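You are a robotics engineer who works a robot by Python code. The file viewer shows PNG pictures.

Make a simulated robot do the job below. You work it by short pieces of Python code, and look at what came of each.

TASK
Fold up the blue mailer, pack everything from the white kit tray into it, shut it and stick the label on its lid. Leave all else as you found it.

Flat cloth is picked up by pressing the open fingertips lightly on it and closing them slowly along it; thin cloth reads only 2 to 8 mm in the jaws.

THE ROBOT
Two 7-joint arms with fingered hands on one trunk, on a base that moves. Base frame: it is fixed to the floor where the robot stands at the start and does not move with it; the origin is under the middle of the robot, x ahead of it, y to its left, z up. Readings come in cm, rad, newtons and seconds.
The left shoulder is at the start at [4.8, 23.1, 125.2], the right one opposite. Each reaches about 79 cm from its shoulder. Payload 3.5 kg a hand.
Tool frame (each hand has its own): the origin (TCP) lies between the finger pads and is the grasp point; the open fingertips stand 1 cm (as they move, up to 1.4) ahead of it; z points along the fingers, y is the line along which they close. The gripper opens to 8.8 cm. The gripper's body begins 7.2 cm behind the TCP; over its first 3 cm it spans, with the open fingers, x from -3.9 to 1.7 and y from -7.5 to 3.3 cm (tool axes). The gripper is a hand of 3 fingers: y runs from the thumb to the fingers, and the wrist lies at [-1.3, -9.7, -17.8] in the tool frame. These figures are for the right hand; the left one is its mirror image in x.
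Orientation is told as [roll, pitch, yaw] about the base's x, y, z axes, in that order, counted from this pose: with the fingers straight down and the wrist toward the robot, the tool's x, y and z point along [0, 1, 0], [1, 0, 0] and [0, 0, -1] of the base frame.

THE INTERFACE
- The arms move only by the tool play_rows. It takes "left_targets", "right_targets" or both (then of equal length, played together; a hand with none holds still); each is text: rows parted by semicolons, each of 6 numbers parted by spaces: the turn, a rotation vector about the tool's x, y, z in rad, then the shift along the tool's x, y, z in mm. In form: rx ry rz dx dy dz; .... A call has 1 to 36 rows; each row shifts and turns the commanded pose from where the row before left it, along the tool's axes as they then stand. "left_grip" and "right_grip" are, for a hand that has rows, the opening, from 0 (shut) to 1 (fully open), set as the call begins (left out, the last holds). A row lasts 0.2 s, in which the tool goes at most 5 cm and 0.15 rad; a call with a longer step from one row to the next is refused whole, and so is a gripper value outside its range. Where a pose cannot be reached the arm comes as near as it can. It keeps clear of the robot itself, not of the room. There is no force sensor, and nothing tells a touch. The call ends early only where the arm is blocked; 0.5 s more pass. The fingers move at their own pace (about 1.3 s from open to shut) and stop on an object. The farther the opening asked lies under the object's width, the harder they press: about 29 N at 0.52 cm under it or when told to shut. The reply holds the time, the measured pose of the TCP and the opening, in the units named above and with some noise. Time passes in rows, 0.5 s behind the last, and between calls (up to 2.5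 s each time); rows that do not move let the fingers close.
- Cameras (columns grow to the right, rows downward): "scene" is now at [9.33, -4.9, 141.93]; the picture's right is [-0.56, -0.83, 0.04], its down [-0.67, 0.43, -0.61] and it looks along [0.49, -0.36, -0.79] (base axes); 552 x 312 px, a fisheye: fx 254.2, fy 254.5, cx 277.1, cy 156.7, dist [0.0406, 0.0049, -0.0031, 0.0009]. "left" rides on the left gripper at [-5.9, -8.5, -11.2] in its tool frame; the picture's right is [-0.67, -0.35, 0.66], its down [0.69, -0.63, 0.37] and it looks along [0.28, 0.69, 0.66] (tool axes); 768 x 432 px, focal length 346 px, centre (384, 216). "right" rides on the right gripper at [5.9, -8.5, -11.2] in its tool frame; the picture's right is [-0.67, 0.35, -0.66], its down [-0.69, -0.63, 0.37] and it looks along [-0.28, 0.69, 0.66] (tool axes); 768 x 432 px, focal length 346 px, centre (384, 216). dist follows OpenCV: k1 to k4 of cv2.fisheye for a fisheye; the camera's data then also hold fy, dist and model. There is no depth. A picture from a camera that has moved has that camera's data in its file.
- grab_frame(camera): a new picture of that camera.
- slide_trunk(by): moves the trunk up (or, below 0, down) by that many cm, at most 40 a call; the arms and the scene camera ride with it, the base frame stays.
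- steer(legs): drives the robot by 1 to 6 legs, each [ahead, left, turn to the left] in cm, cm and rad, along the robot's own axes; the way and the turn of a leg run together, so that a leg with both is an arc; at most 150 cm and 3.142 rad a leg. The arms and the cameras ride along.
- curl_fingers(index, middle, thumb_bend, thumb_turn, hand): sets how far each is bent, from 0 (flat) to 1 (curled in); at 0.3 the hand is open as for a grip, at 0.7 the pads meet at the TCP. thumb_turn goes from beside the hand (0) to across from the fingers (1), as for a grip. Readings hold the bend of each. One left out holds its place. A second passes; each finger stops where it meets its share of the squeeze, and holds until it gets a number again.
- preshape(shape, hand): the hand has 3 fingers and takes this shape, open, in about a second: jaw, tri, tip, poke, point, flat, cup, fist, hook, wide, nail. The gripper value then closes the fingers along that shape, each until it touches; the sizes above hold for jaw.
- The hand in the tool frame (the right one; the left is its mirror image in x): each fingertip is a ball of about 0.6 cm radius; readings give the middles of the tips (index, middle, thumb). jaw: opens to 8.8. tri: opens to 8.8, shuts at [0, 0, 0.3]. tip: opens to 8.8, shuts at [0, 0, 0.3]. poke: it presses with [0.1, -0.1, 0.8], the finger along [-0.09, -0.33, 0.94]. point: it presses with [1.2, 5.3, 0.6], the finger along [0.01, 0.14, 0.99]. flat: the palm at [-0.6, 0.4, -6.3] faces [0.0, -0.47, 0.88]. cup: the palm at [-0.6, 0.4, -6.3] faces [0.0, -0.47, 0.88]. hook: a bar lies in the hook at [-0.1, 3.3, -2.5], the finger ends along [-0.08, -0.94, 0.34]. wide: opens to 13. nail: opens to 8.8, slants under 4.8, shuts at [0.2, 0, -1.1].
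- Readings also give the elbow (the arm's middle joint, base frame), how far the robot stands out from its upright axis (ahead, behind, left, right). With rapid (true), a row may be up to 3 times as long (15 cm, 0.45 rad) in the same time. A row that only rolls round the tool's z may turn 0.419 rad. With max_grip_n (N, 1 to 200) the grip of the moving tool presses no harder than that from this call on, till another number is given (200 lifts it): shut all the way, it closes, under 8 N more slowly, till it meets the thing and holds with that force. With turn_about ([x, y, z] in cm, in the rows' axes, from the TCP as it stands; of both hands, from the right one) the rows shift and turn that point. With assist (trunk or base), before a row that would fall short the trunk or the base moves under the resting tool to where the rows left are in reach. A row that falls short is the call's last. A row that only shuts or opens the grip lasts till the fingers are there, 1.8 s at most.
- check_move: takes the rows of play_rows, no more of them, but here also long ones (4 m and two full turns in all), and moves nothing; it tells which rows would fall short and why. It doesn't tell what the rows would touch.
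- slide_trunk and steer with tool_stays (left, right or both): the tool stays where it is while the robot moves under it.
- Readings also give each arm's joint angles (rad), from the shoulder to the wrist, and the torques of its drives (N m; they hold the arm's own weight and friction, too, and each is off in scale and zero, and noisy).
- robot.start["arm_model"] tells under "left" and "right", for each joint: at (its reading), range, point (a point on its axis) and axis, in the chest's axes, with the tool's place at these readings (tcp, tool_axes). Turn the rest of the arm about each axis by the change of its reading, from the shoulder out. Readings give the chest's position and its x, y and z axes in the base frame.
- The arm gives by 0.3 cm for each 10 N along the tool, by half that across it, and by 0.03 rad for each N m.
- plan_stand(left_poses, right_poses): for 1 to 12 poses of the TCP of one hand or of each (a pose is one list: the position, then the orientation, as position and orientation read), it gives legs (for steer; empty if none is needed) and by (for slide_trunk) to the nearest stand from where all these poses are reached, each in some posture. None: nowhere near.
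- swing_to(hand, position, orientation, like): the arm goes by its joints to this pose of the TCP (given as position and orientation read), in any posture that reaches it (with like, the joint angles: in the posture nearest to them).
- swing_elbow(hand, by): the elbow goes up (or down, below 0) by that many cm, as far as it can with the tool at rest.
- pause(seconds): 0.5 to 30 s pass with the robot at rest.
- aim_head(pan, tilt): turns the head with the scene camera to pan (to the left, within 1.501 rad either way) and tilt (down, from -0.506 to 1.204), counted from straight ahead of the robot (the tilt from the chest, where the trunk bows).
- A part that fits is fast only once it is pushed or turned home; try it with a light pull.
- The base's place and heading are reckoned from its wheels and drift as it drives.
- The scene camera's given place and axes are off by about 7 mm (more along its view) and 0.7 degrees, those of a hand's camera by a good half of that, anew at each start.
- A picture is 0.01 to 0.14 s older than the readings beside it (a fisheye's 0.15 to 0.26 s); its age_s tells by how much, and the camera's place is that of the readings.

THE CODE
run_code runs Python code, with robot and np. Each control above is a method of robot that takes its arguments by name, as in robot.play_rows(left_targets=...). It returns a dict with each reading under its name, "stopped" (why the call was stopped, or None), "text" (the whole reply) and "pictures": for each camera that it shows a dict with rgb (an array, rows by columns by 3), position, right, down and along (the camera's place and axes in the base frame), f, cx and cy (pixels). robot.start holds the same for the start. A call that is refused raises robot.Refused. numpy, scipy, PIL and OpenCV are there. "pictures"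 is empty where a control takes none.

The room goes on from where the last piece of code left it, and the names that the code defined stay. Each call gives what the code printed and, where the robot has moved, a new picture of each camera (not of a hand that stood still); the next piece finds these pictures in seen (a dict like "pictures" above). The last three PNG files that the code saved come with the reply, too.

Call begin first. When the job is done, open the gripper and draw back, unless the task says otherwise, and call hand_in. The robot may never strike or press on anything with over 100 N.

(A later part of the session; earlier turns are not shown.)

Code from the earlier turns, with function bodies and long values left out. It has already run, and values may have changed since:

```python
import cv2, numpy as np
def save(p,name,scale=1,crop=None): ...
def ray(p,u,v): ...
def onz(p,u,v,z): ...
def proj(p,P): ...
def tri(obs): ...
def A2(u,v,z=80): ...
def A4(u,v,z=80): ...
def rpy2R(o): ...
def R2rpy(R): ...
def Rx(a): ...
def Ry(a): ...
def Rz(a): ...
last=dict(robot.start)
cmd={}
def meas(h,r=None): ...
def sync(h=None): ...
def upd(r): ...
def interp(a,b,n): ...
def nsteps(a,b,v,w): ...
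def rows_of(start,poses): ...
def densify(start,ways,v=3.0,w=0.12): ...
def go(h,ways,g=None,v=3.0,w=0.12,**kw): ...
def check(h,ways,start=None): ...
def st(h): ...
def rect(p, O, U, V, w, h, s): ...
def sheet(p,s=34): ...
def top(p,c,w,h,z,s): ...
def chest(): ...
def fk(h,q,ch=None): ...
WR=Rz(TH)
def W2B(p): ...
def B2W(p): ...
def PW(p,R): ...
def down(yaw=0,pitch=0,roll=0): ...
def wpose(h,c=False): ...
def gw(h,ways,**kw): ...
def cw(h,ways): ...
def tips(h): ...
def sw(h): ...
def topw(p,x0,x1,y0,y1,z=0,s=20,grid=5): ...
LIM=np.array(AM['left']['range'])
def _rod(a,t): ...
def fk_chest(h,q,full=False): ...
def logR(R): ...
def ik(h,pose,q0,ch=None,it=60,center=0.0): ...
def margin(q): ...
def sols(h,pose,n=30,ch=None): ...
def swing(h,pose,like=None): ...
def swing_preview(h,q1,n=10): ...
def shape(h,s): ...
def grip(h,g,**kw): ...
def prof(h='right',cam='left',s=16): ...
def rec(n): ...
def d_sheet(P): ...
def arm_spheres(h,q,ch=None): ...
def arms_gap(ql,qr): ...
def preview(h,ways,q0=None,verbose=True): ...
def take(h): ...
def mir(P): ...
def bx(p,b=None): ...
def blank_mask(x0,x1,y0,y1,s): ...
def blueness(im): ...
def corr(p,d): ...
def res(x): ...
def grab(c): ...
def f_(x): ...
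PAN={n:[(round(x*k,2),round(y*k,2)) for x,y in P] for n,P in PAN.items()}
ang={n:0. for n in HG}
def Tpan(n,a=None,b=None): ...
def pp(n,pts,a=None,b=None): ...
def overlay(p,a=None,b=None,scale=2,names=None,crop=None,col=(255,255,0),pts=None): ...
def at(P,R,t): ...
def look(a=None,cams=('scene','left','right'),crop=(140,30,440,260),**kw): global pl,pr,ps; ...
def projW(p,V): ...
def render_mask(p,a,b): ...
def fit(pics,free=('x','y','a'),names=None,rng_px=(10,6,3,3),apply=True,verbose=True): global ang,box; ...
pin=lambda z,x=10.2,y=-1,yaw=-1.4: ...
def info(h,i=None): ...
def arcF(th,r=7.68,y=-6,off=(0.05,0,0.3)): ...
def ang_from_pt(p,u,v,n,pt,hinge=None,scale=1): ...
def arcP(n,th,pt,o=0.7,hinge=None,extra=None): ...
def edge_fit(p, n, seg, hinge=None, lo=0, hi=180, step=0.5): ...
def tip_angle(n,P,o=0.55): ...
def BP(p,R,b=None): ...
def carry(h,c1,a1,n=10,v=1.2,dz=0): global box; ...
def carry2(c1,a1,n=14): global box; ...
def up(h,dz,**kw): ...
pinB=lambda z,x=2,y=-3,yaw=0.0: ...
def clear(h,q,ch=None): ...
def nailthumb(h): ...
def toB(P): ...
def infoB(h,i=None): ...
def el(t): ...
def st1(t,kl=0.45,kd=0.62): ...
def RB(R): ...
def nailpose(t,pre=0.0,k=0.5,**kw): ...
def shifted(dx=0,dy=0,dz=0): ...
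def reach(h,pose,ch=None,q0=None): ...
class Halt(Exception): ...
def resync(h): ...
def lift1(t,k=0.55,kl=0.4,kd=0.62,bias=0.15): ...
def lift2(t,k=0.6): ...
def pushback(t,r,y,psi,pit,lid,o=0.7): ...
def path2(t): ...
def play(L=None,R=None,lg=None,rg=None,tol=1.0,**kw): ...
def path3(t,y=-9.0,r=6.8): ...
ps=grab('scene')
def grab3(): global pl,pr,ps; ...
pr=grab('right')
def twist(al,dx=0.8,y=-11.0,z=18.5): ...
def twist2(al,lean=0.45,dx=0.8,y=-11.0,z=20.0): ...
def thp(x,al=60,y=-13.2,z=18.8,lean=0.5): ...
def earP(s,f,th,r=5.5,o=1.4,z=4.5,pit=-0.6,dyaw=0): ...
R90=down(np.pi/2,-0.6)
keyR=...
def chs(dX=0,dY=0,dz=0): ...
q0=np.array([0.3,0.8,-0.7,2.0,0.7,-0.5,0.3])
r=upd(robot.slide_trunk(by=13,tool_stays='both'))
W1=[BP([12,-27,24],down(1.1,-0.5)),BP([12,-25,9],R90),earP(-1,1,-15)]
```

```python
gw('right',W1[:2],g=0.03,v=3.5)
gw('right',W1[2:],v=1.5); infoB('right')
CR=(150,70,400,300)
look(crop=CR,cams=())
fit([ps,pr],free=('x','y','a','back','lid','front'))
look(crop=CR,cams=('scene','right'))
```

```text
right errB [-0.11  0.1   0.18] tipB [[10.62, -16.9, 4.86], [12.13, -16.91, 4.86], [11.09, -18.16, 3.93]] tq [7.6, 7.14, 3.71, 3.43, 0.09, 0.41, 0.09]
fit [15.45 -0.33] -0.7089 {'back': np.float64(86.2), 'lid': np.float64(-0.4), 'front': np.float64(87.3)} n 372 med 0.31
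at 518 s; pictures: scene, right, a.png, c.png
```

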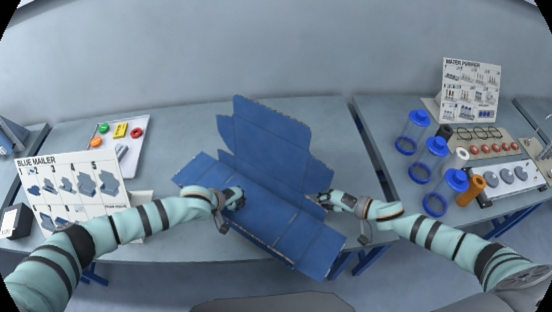

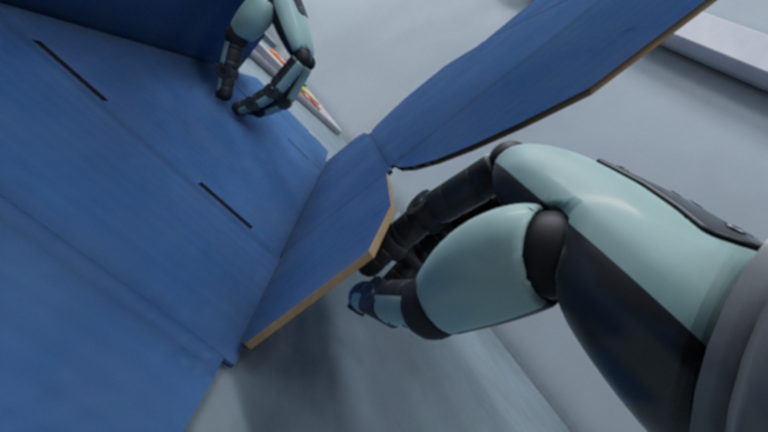

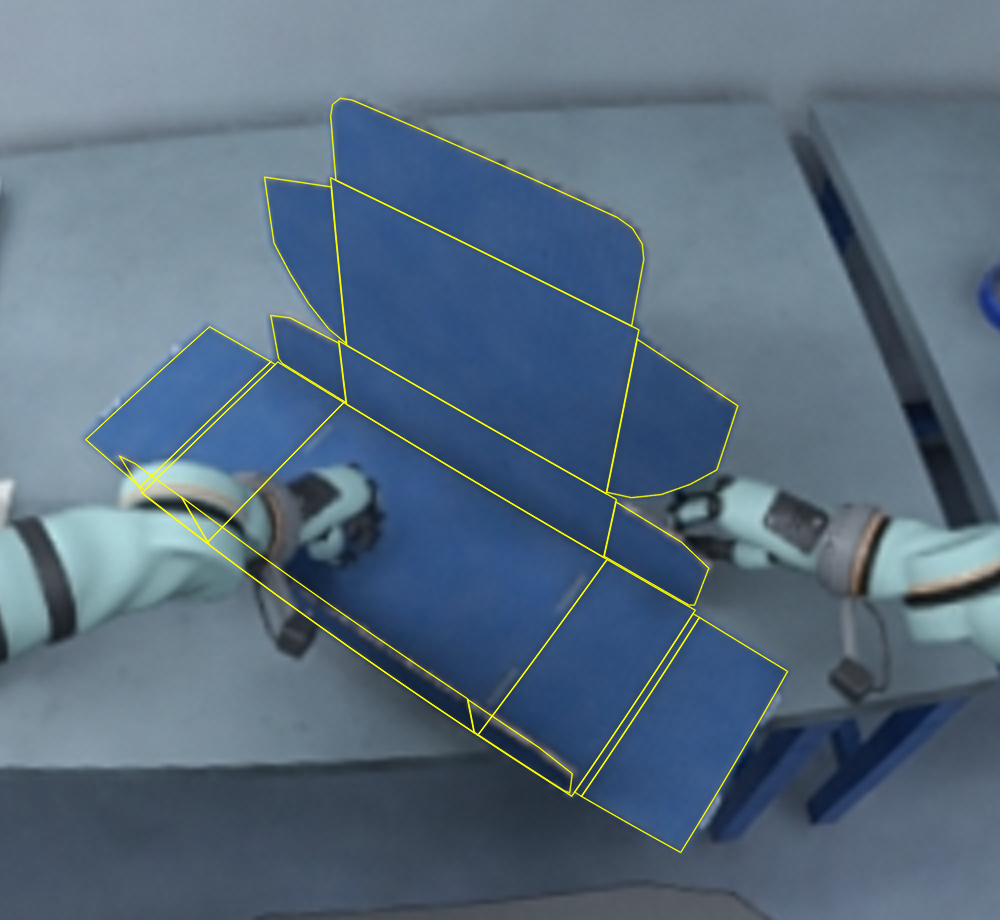

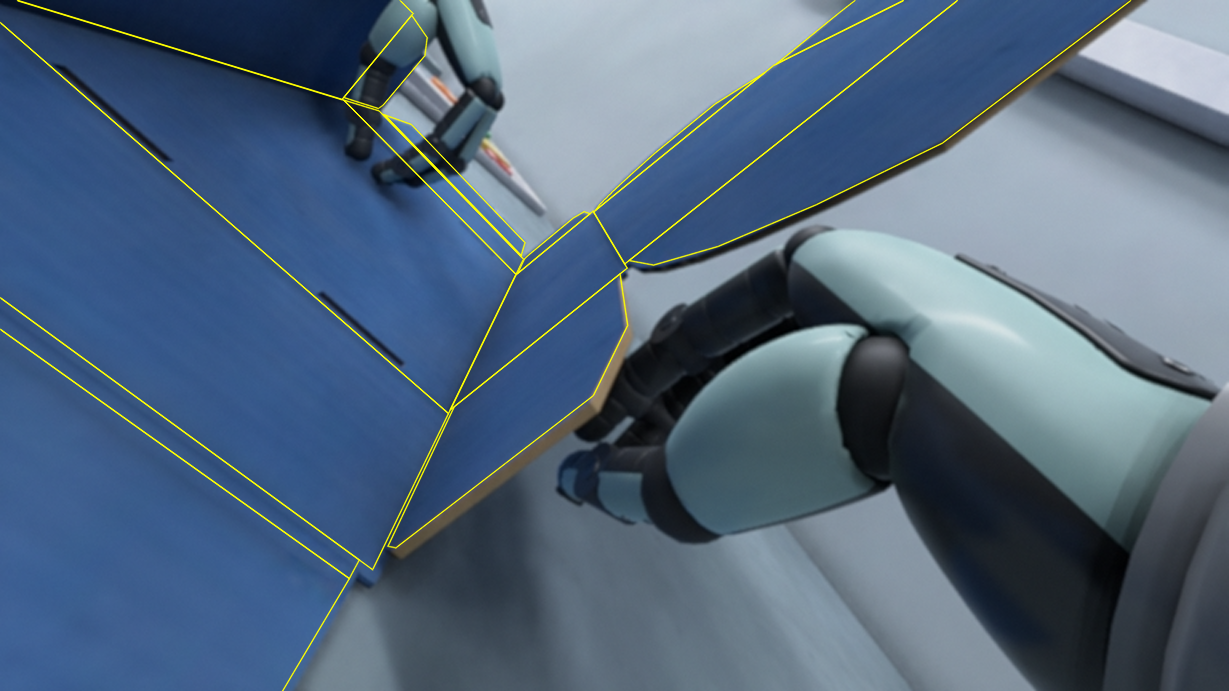

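```python
gw('right',[earP(-1,1,t,r=6.3,z=4.2) for t in range(-10,61,10)],v=1.2); infoB('right')
ang['bearR']=58; ang['back']=91
look(crop=CR,cams=())
fit([ps,pr],free=('x','y','a','back','lid','dustR'),names=[n for n in PAN if n!='bearR'])
look(crop=CR,cams=('scene','right'))
```

```text
right errB [ 0.08 -0.6   0.35] tipB [[3.26, -17.82, 4.52], [4.79, -17.02, 4.74], [3.86, -18.36, 3.81]] tq [4.36, -1.0, -1.5, 8.01, 0.21, 1.96, 0.46]
fit [15.77  0.16] -0.7491 {'back': np.float64(118.2), 'lid': np.float64(-3.4), 'dustR': np.float64(195.7)} n 212 med 0.56
at 520 s; pictures: scene, right, left, a.png, c.png
```

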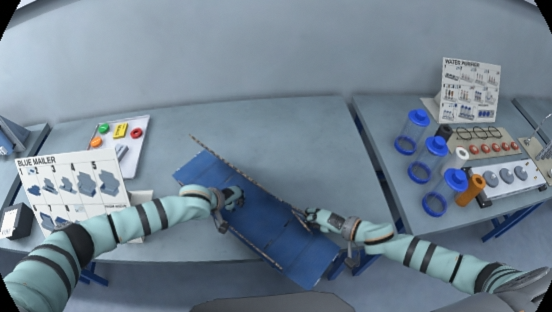

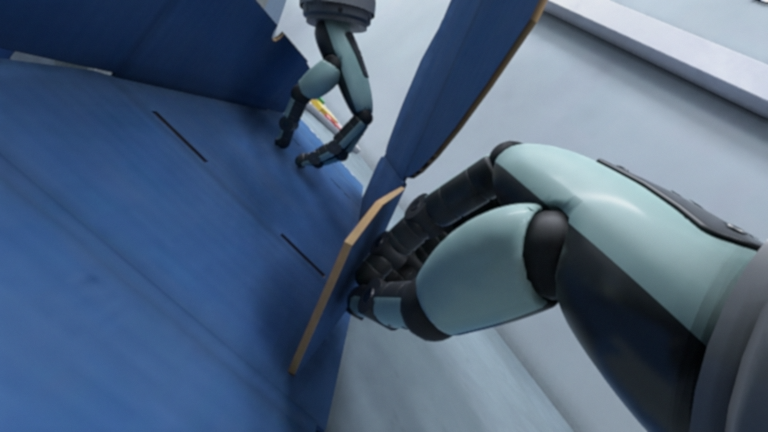

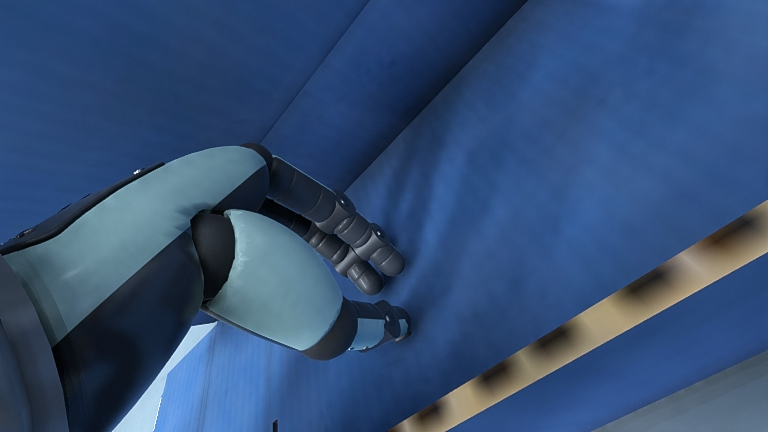

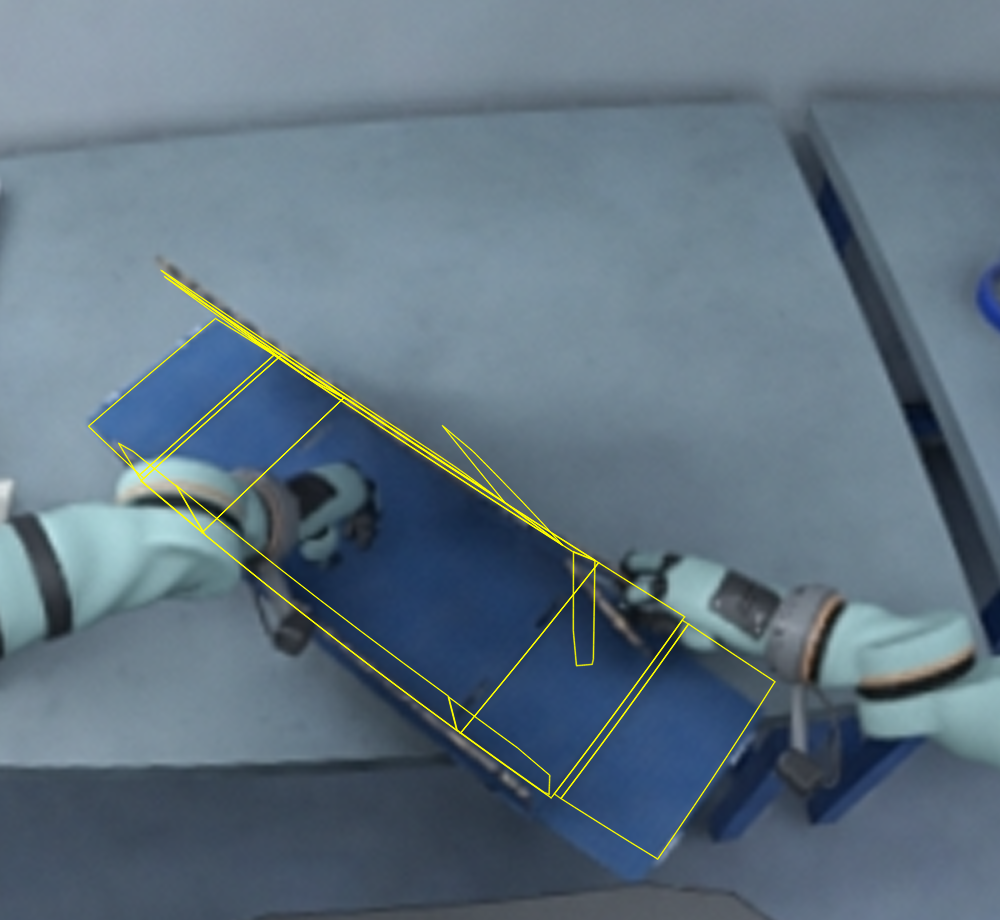

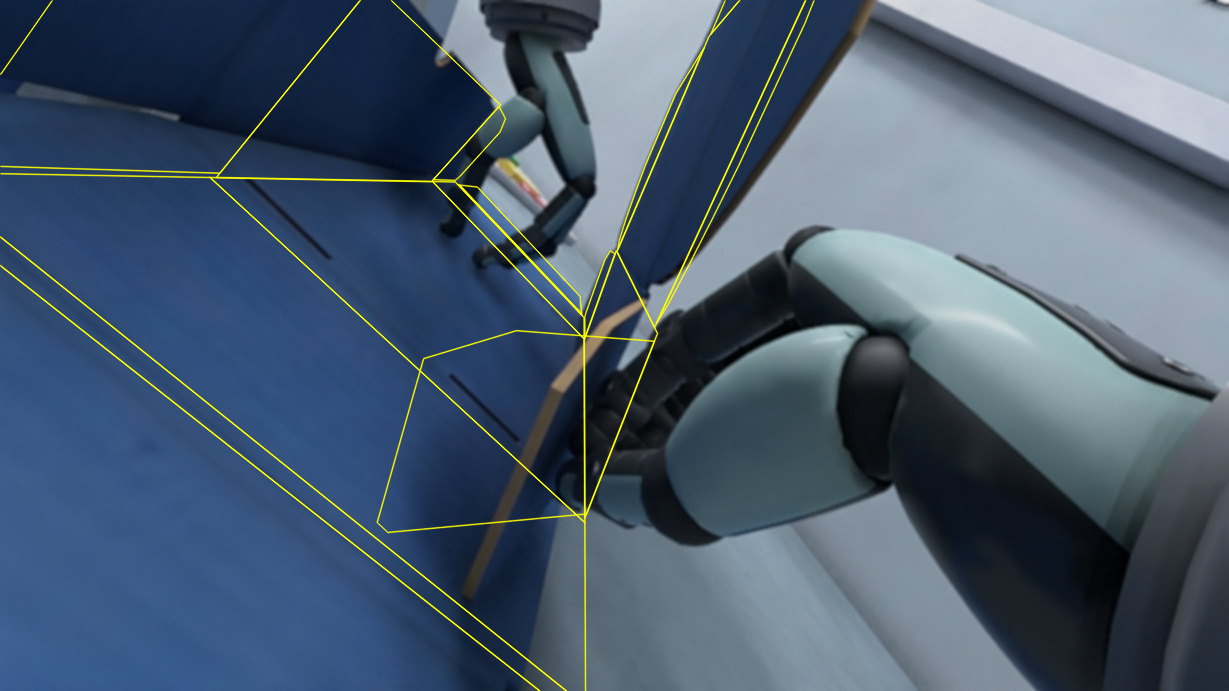

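```python
b_old=dict(c=np.array([15.45,-0.33]),a=-0.7089); box=dict(b_old)
gw('right',[earP(-1,1,t,r=6.3,z=4.2) for t in range(50,-21,-10)],v=1.2); infoB('right'); infoB('left')
ang.update(bearR=5,back=91,lid=0,dustR=-8); box=dict(c=np.array([14.5,-0.2]),a=-0.80)
look(crop=CR,cams=())
fit([ps,pr],free=('x','y','a','back','lid'),rng_px=(14,10,6,3,3))
look(crop=CR,cams=('scene','right'))
```

```text
right errB [-0.14 -0.06  0.23] tipB [[11.33, -17.52, 4.54], [12.8, -17.56, 4.62], [11.78, -18.72, 3.77]] tq [6.99, 7.41, 3.75, 3.72, 0.16, 0.32, 0.08]
left errB [ 0.01 -0.32  0.47] tipB [[-1.69, 2.06, 0.99], [-1.52, 3.55, 1.04], [-2.54, 2.33, 1.17]] tq [8.23, 2.09, 3.58, 1.47, -0.27, -0.18, -0.02]
fit [14.79  0.94] -0.795 {'back': np.float64(93.0), 'lid': np.float64(1.7)} n 452 med 0.53
at 522 s; pictures: scene, right, left, a.png, c.png
```

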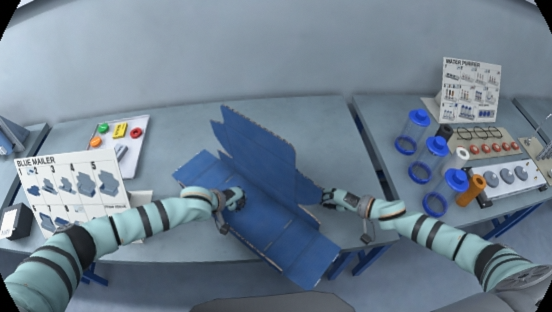

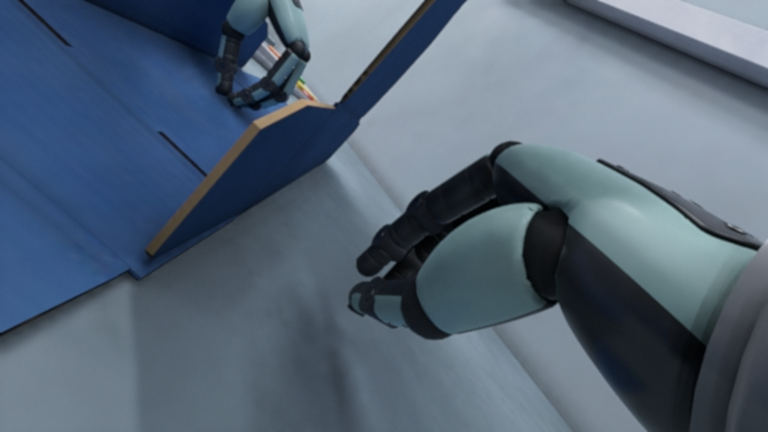

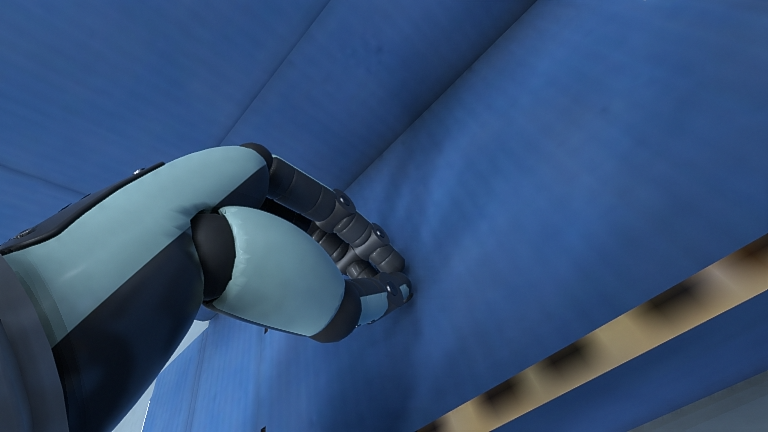

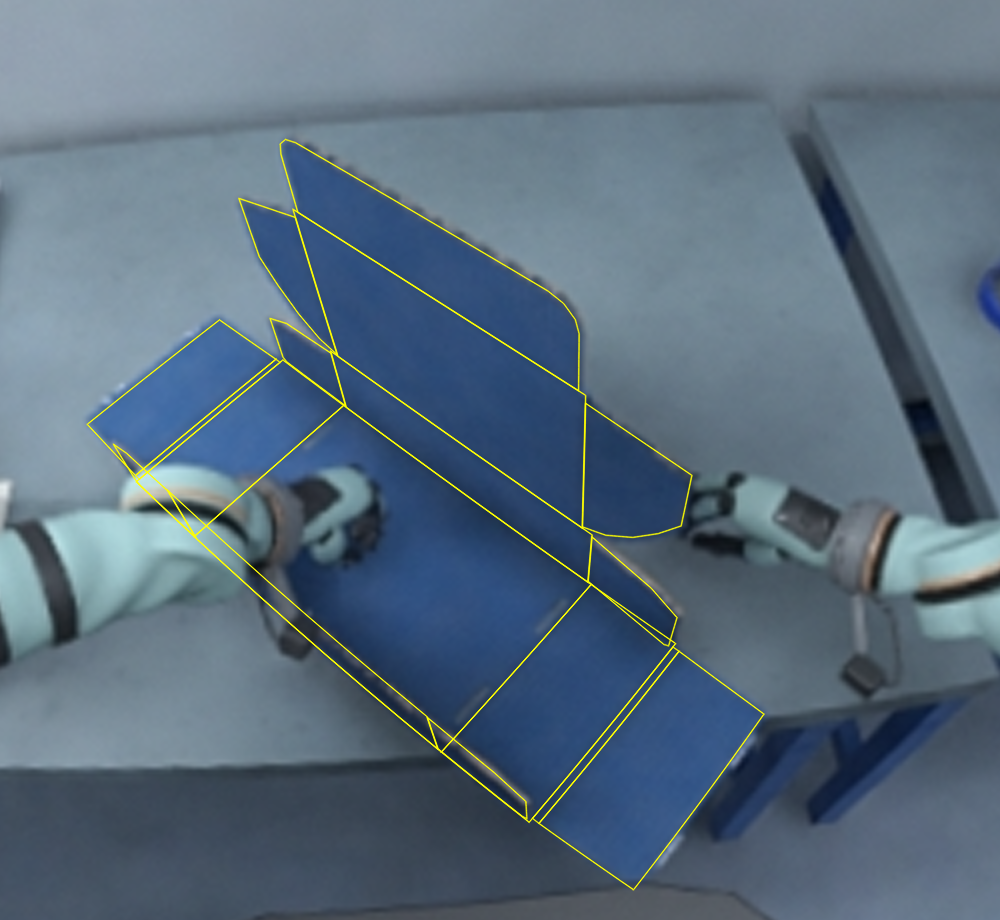

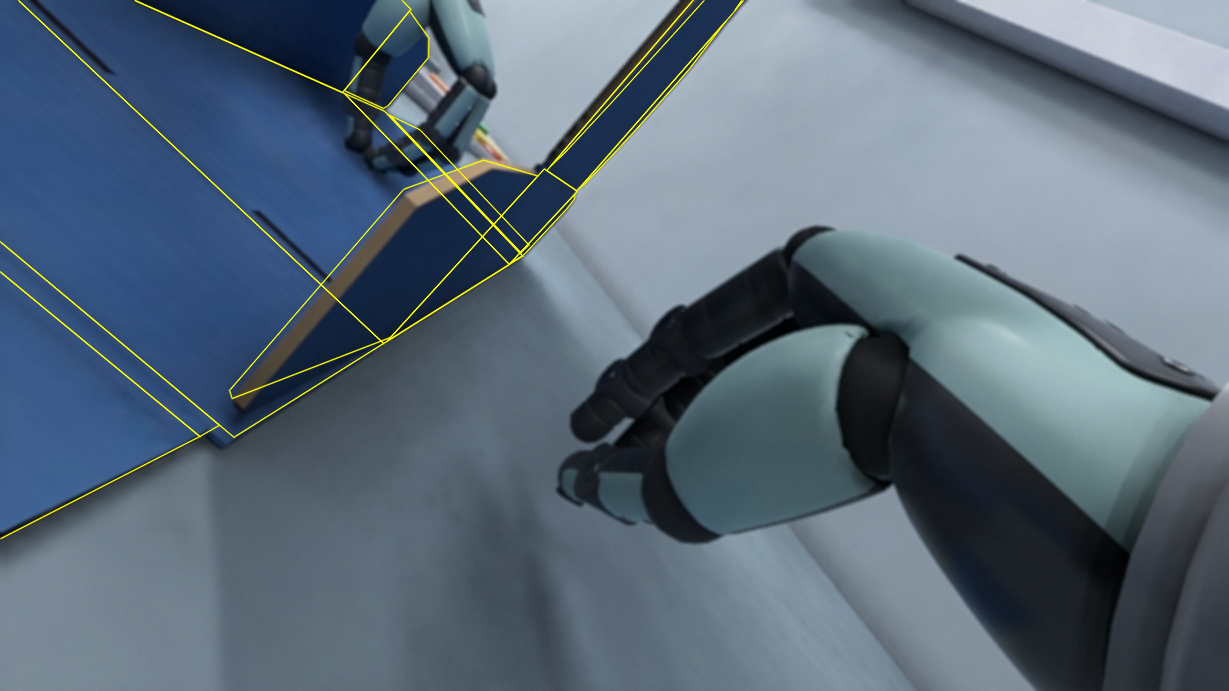

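```python
ang['bearR']=4
up('left',1.5,v=1)
gw('left',[BP([3,0,2.6],down(0,0)),BP([5.3,0,2.4],down(0,0))],v=1.5,w=0.06)
gw('left',[BP([5.3,0,1.4],down(0,0)),BP([5.3,0,0.65],down(0,0))],v=0.6); infoB('left')
ang['back']=87; ang['lid']=0
look(crop=CR,cams=())
fit([ps,pr],free=('x','y','a','back','lid','bearR'))
look(crop=CR)
```

```text
left errB [-0.01 -0.18  0.55] tipB [[6.05, -0.72, 0.89], [5.96, 0.72, 0.96], [4.41, -0.13, 1.07]] tq [8.41, 1.24, 1.09, 1.11, 0.04, -0.16, 0.01]
fit [15.23  0.55] -0.8071 {'back': np.float64(81.9), 'lid': np.float64(1.4), 'bearR': np.float64(4.1)} n 417 med 0.43
at 527 s; pictures: scene, left, a.png, b.png, c.png
```

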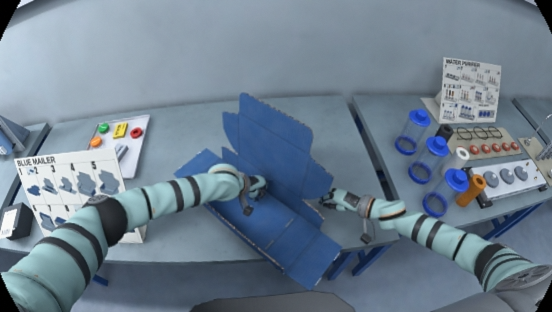

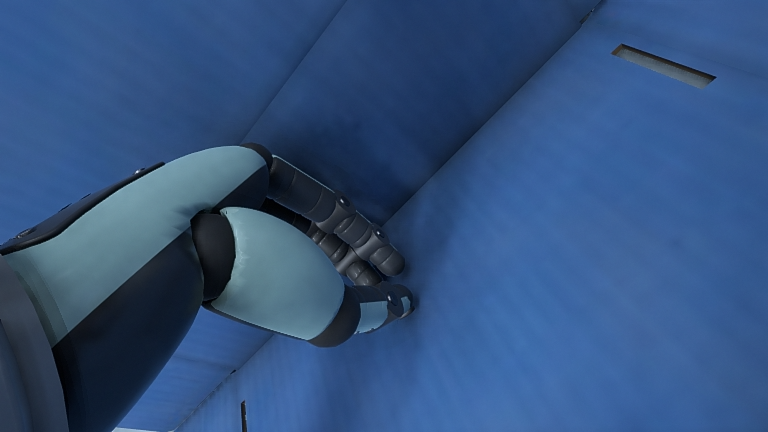

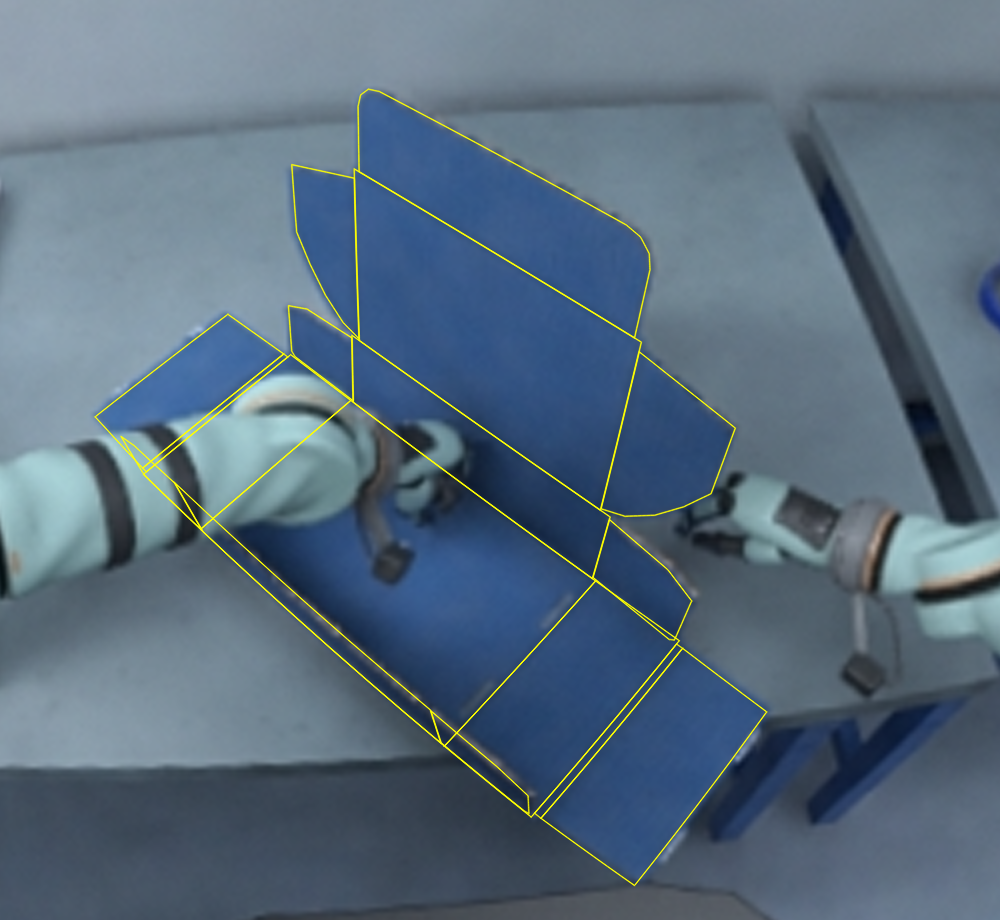

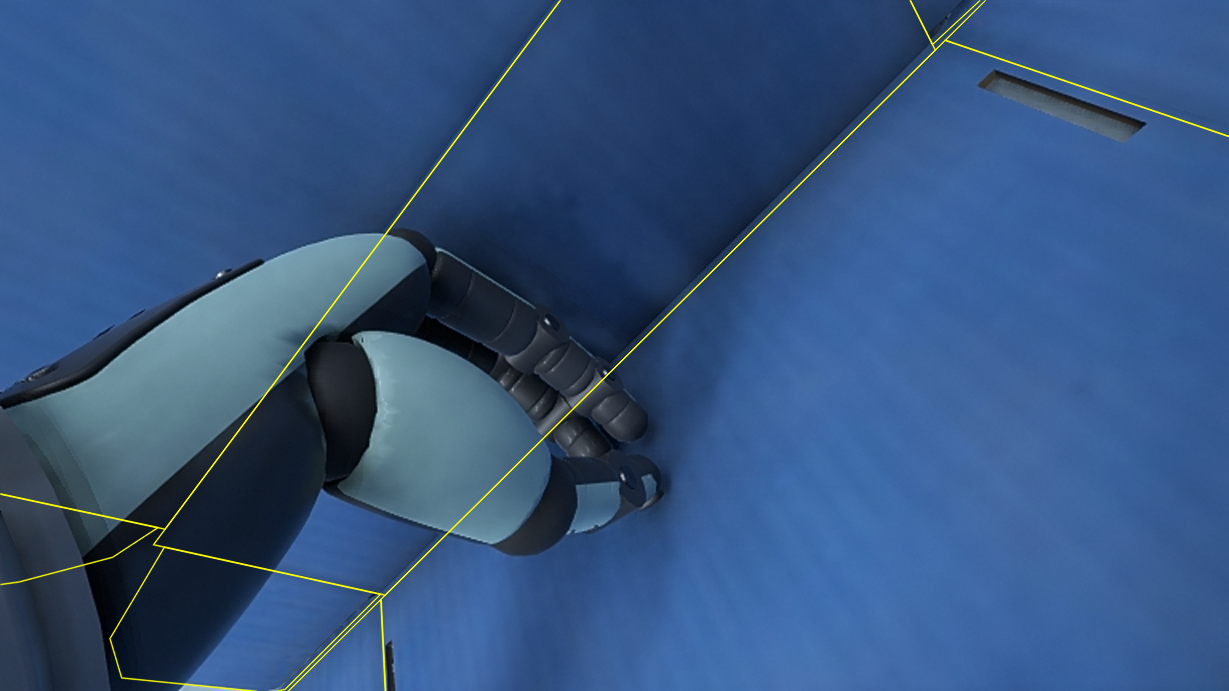

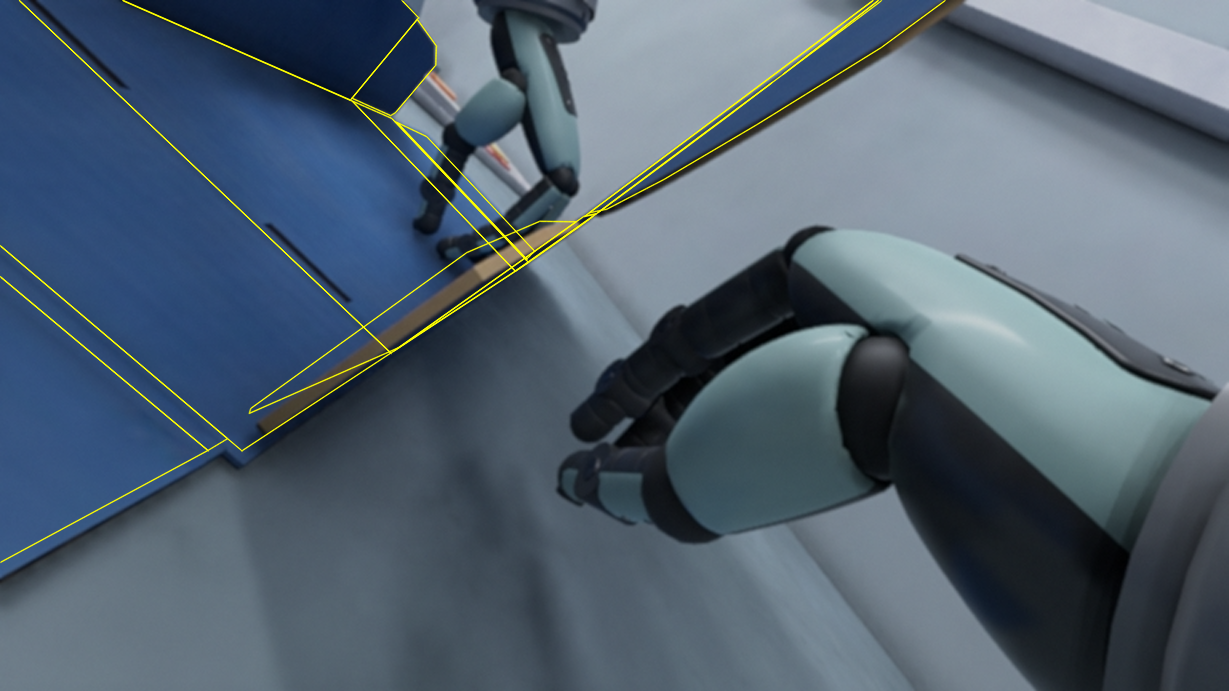

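```python
def earP(s,f,th,r=6.3,o=1.4,z=3.5,pit=-0.6,dyaw=0,hx=0.5):
    t=np.radians(th); H=np.array([f*(8.47+hx),s*12.8]); d=np.array([-f*np.sin(t),s*np.cos(t)]); n=np.array([f*np.cos(t),s*np.sin(t)])
    P=H+r*d+o*n
    return BP([P[0],P[1],z],down(-s*np.pi/2+dyaw,pit))
gw('right',[earP(-1,1,t) for t in range(-15,41,5)],v=1.2); infoB('right')
ang['bearR']=40
look(crop=CR,cams=())
fit([ps,pr],free=('x','y','a','back','lid','bearR'))
look(crop=CR,cams=('scene','right'))
```

```text
right errB [-0.15 -0.1   0.05] tipB [[5.35, -17.89, 3.7], [6.84, -17.89, 3.73], [5.81, -19.05, 2.89]] tq [3.82, 4.09, 2.7, 5.12, -0.03, 0.64, 0.06]
fit [15.19  0.56] -0.8034 {'back': np.float64(84.4), 'lid': np.float64(-1.0), 'bearR': np.float64(46.6)} n 407 med 0.32
at 530 s; pictures: scene, right, left, a.png, c.png
```

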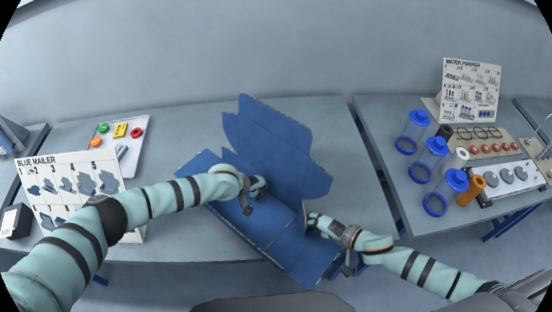

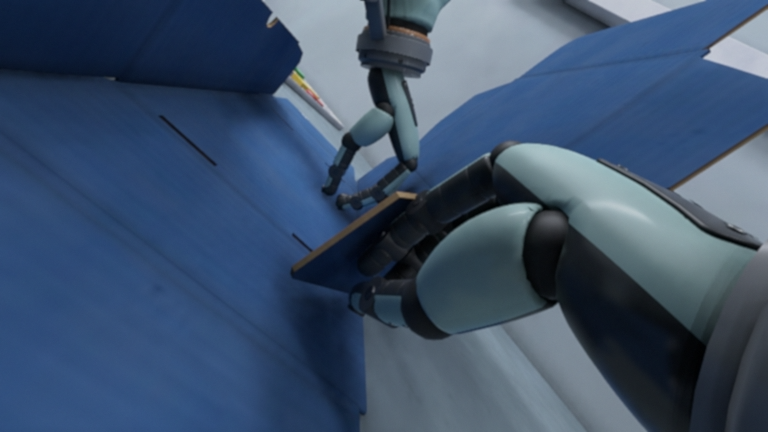

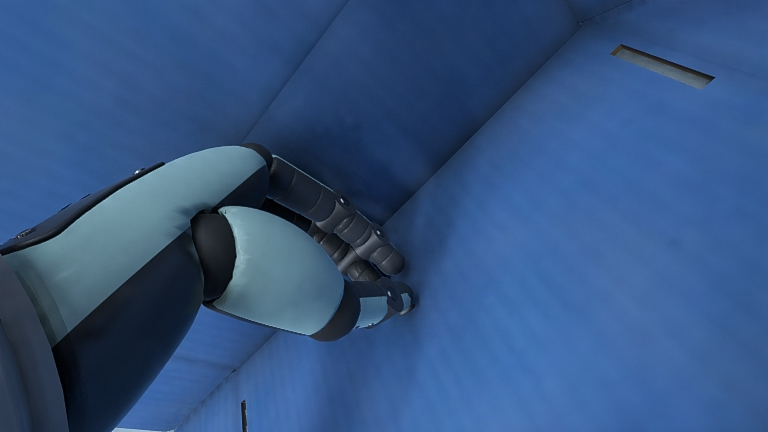

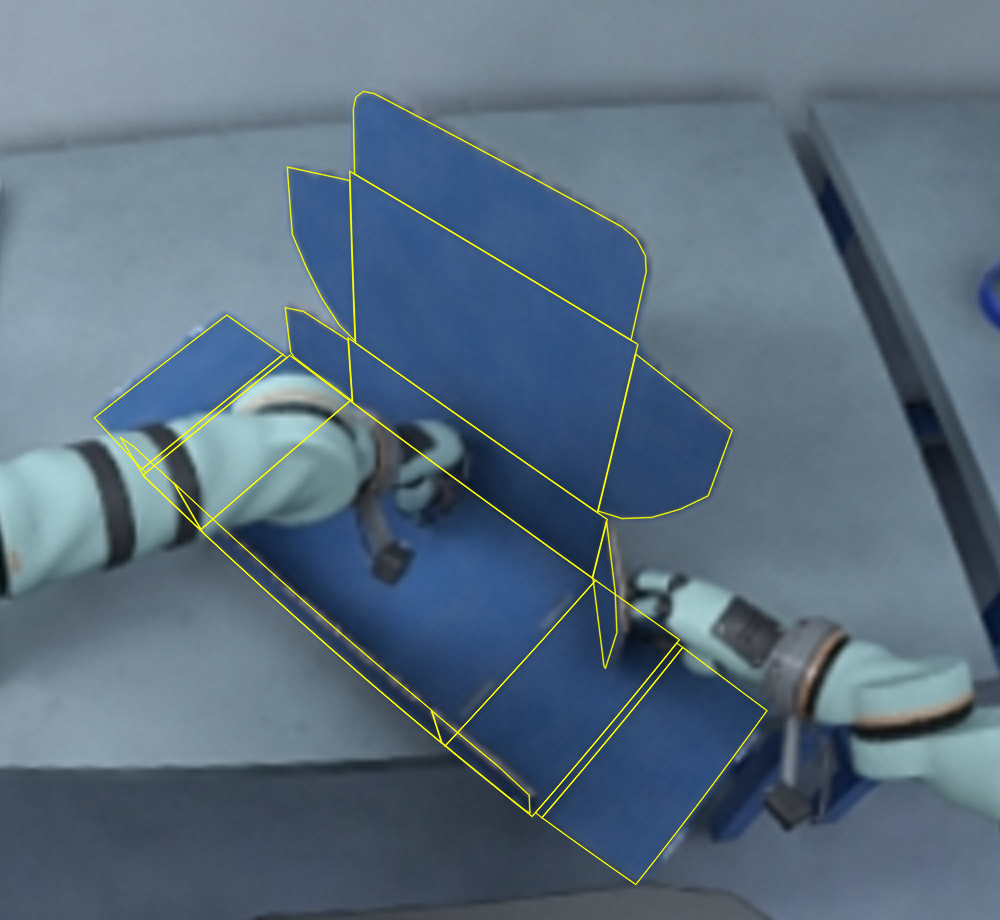

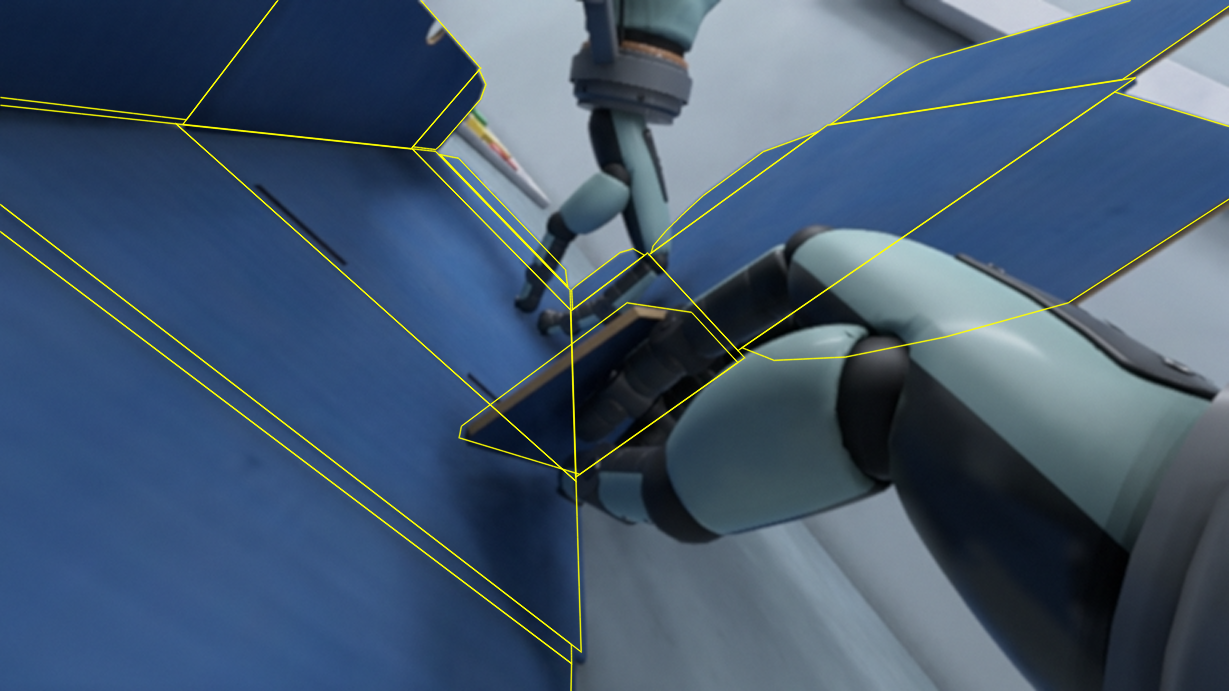

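```python
gw('right',[earP(-1,1,t) for t in range(45,131,5)],v=1.2); infoB('right')
ang['bearR']=133
look(crop=CR,cams=())
fit([ps,pr],free=('back','lid'),names=[n for n in PAN if n!='bearR'])
save(overlay(pr,scale=1.6),'d.png')
gw('right',[earP(-1,1,t) for t in range(125,69,-5)]+[BP([2,-19,6],R90)],v=1.5); infoB('right')
ang['bearR']=88
look(crop=CR,cams=())
fit([ps,pr],free=('x','y','a','back','lid'),names=[n for n in PAN if n!='bearR'])
look(crop=CR,cams=('left','right'))
```

```text
right errB [-0.07 -0.24  0.16] tipB [[2.69, -9.32, 3.82], [4.16, -9.29, 3.87], [3.15, -10.48, 3.0]] tq [6.58, 3.06, 3.05, 5.25, -0.04, 0.34, 0.07]
fit [15.19  0.56] -0.8034 {'back': np.float64(81.3), 'lid': np.float64(0.6)} n 339 med 0.4
right errB [ 0.04 -0.02  0.15] tipB [[1.55, -18.28, 6.3], [2.98, -18.06, 6.24], [2.01, -19.44, 5.49]] tq [3.01, 4.51, 2.56, 4.67, -0.05, 0.43, 0.06]
fit [15.26  0.57] -0.7999 {'back': np.float64(82.3), 'lid': np.float64(-1.0)} n 417 med 0.45
at 537 s; pictures: scene, right, d.png, b.png, c.png
```

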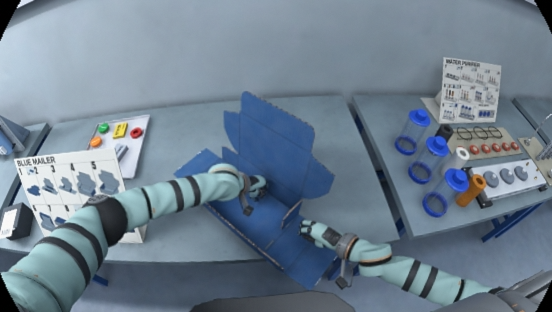

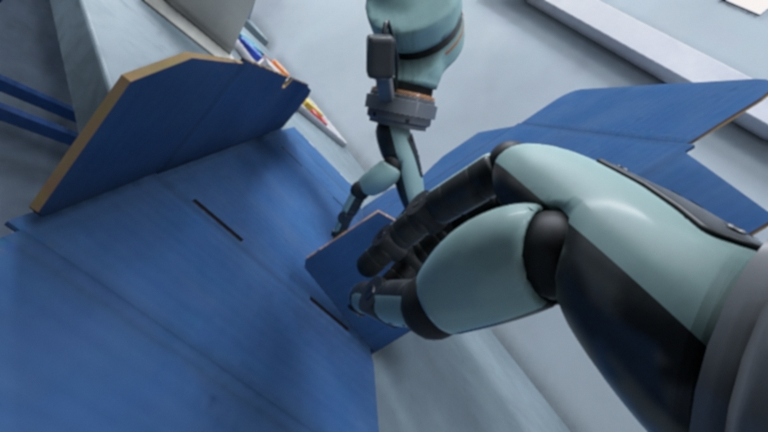

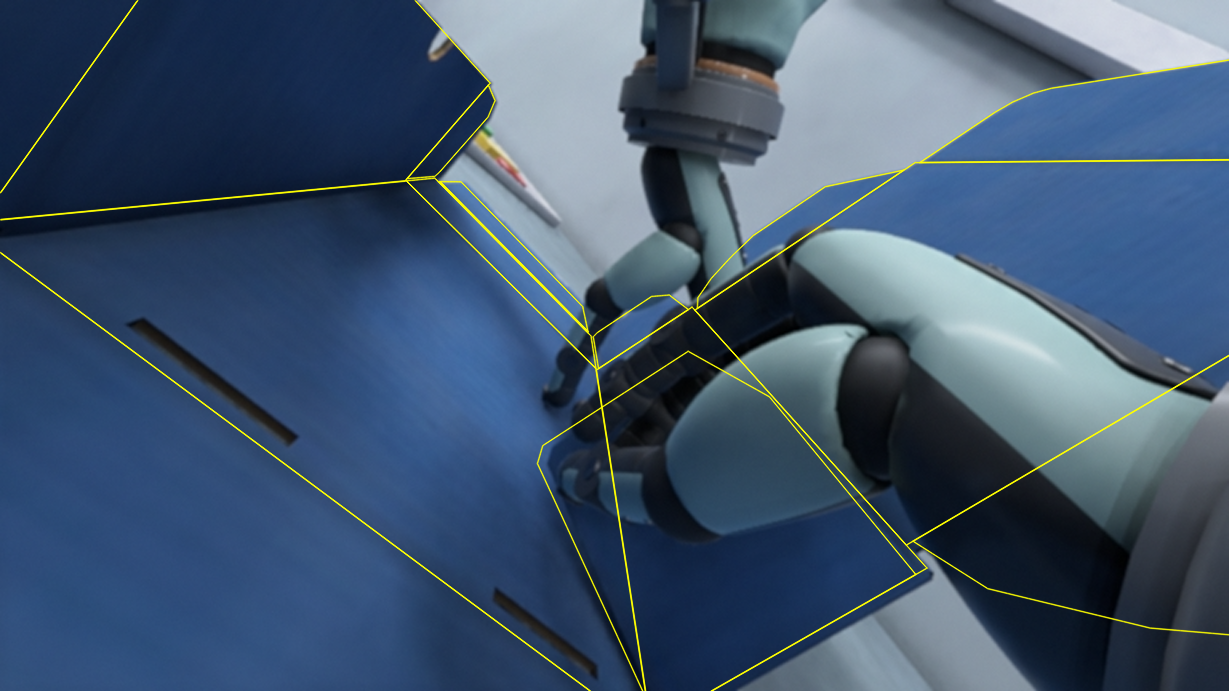

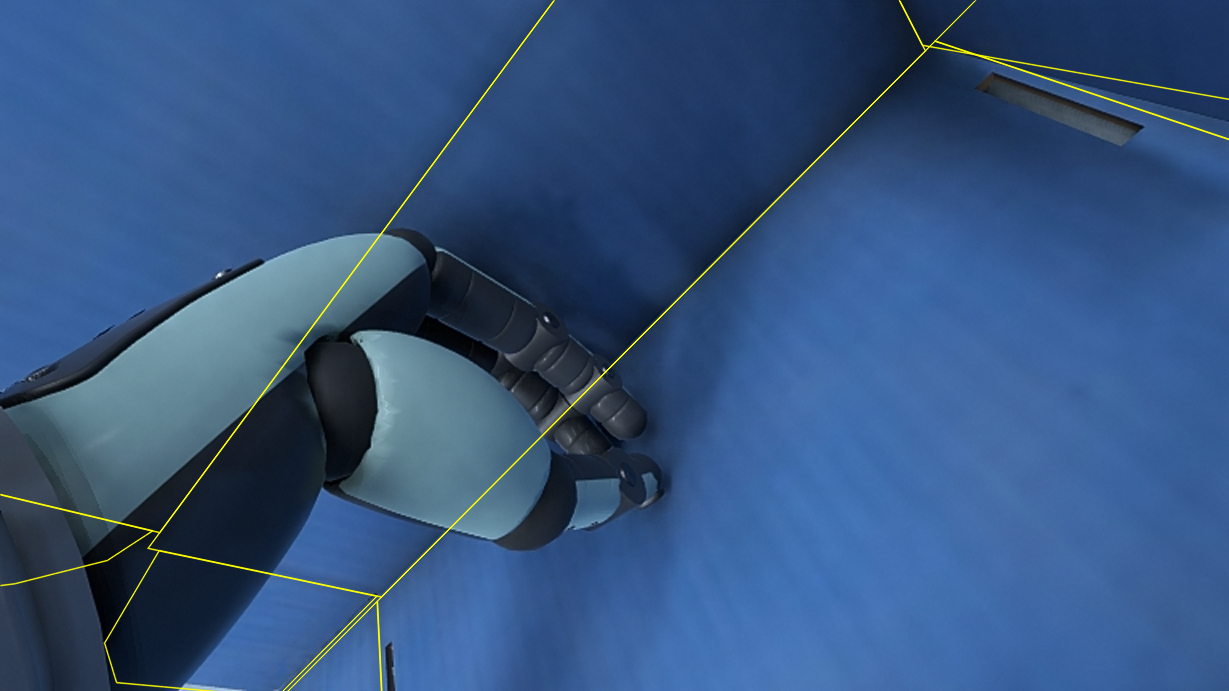

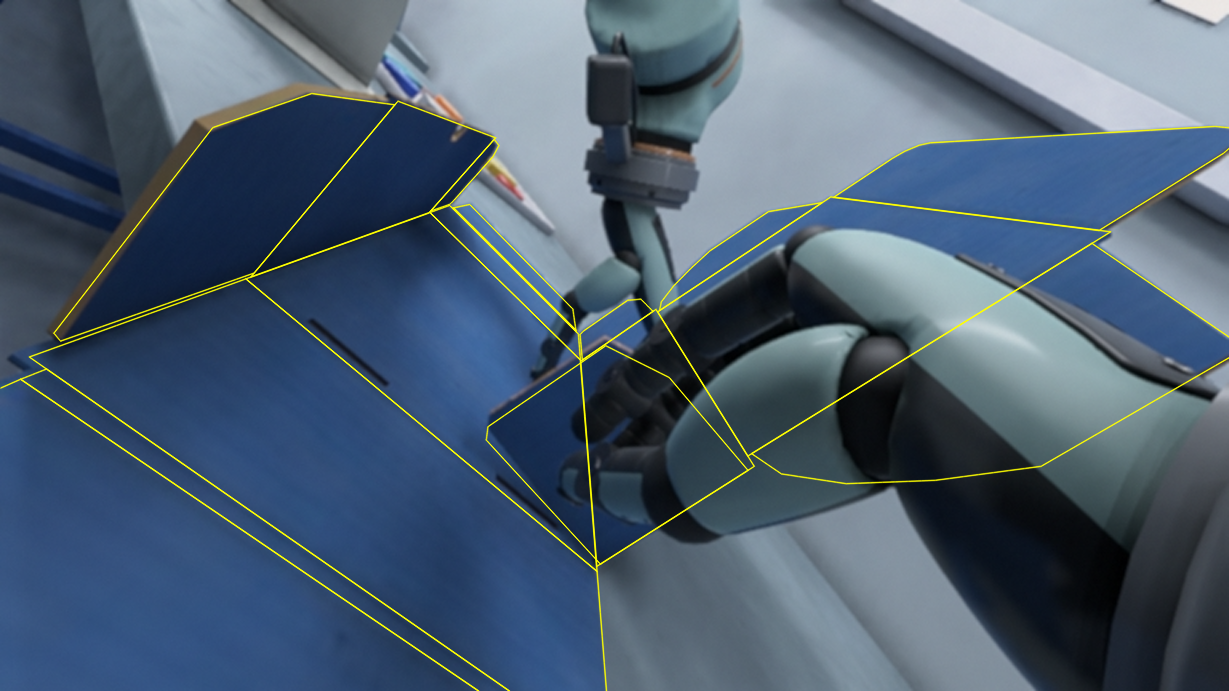

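```python
ang['bearR']=89.5
gw('right',[BP([2,-25,10],R90)],v=3)
up('left',1.6,v=1); gw('left',[BP([0,0,3],down(0,0))],v=1.5)
r=upd(robot.steer(legs=[[-10,0,0]],tool_stays='both')); print(r['stopped']); resync('left'); sync('right'); sw('left'); sw('right')
ang['back']=87
look(crop=CR,cams=())
fit([ps,pr],free=('x','y','a','back','lid','front'),names=[n for n in PAN if n!='bearR'])
CR=(150,50,400,270)
look(crop=CR,cams=('scene','right'))
W1=[BP([-6,-26,9],R90),BP([-12.5,-24,5],R90),earP(-1,-1,-18)]
q=preview('right',W1+[earP(-1,-1,t) for t in (0,30,60,90,135)])
print(cw('right',W1+[earP(-1,-1,t) for t in (0,30,60,90,135)]))
```

```text
None
left W [14.84  0.41  3.03] rpy [ 0.001 -0.002 -0.796] err [ 0. -0. -0.] ang 0.0 w 0.66 bend [0.68, 0.68, 0.67, 1.0] q [ 1.03  0.31 -1.37  0.8   1.49 -0.53 -0.01]
right W [ -1.47 -18.3   10.07] rpy [ 0.    -0.6    0.775] err [0. 0. 0.] ang 0.0 w 0.15 bend [0.69, 0.68, 0.69, 1.0] q [ 0.15  0.92 -0.82  1.87 -0.2  -0.04  0.95]
fit [15.32  0.52] -0.7996 {'back': np.float64(82.6), 'lid': np.float64(-1.0), 'front': np.float64(86.8)} n 415 med 0.31
right preview {'sheet': 36.9, 'table': 6.9, 'jars': 27.0, 'wall': 64.6} gap 4.3 ikerr 0.0 margin 0.53 q [ 0.4   0.38 -0.91  1.31 -0.3  -0.04  0.88]
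every row is in reach
right fingertips at the last pose, as now bent (base frame): [[58.6, -39.9, 83.7], [60.0, -40.6, 83.6], [58.4, -41.3, 82.8]]
at 545 s; pictures: scene, right, left, a.png, c.png
```

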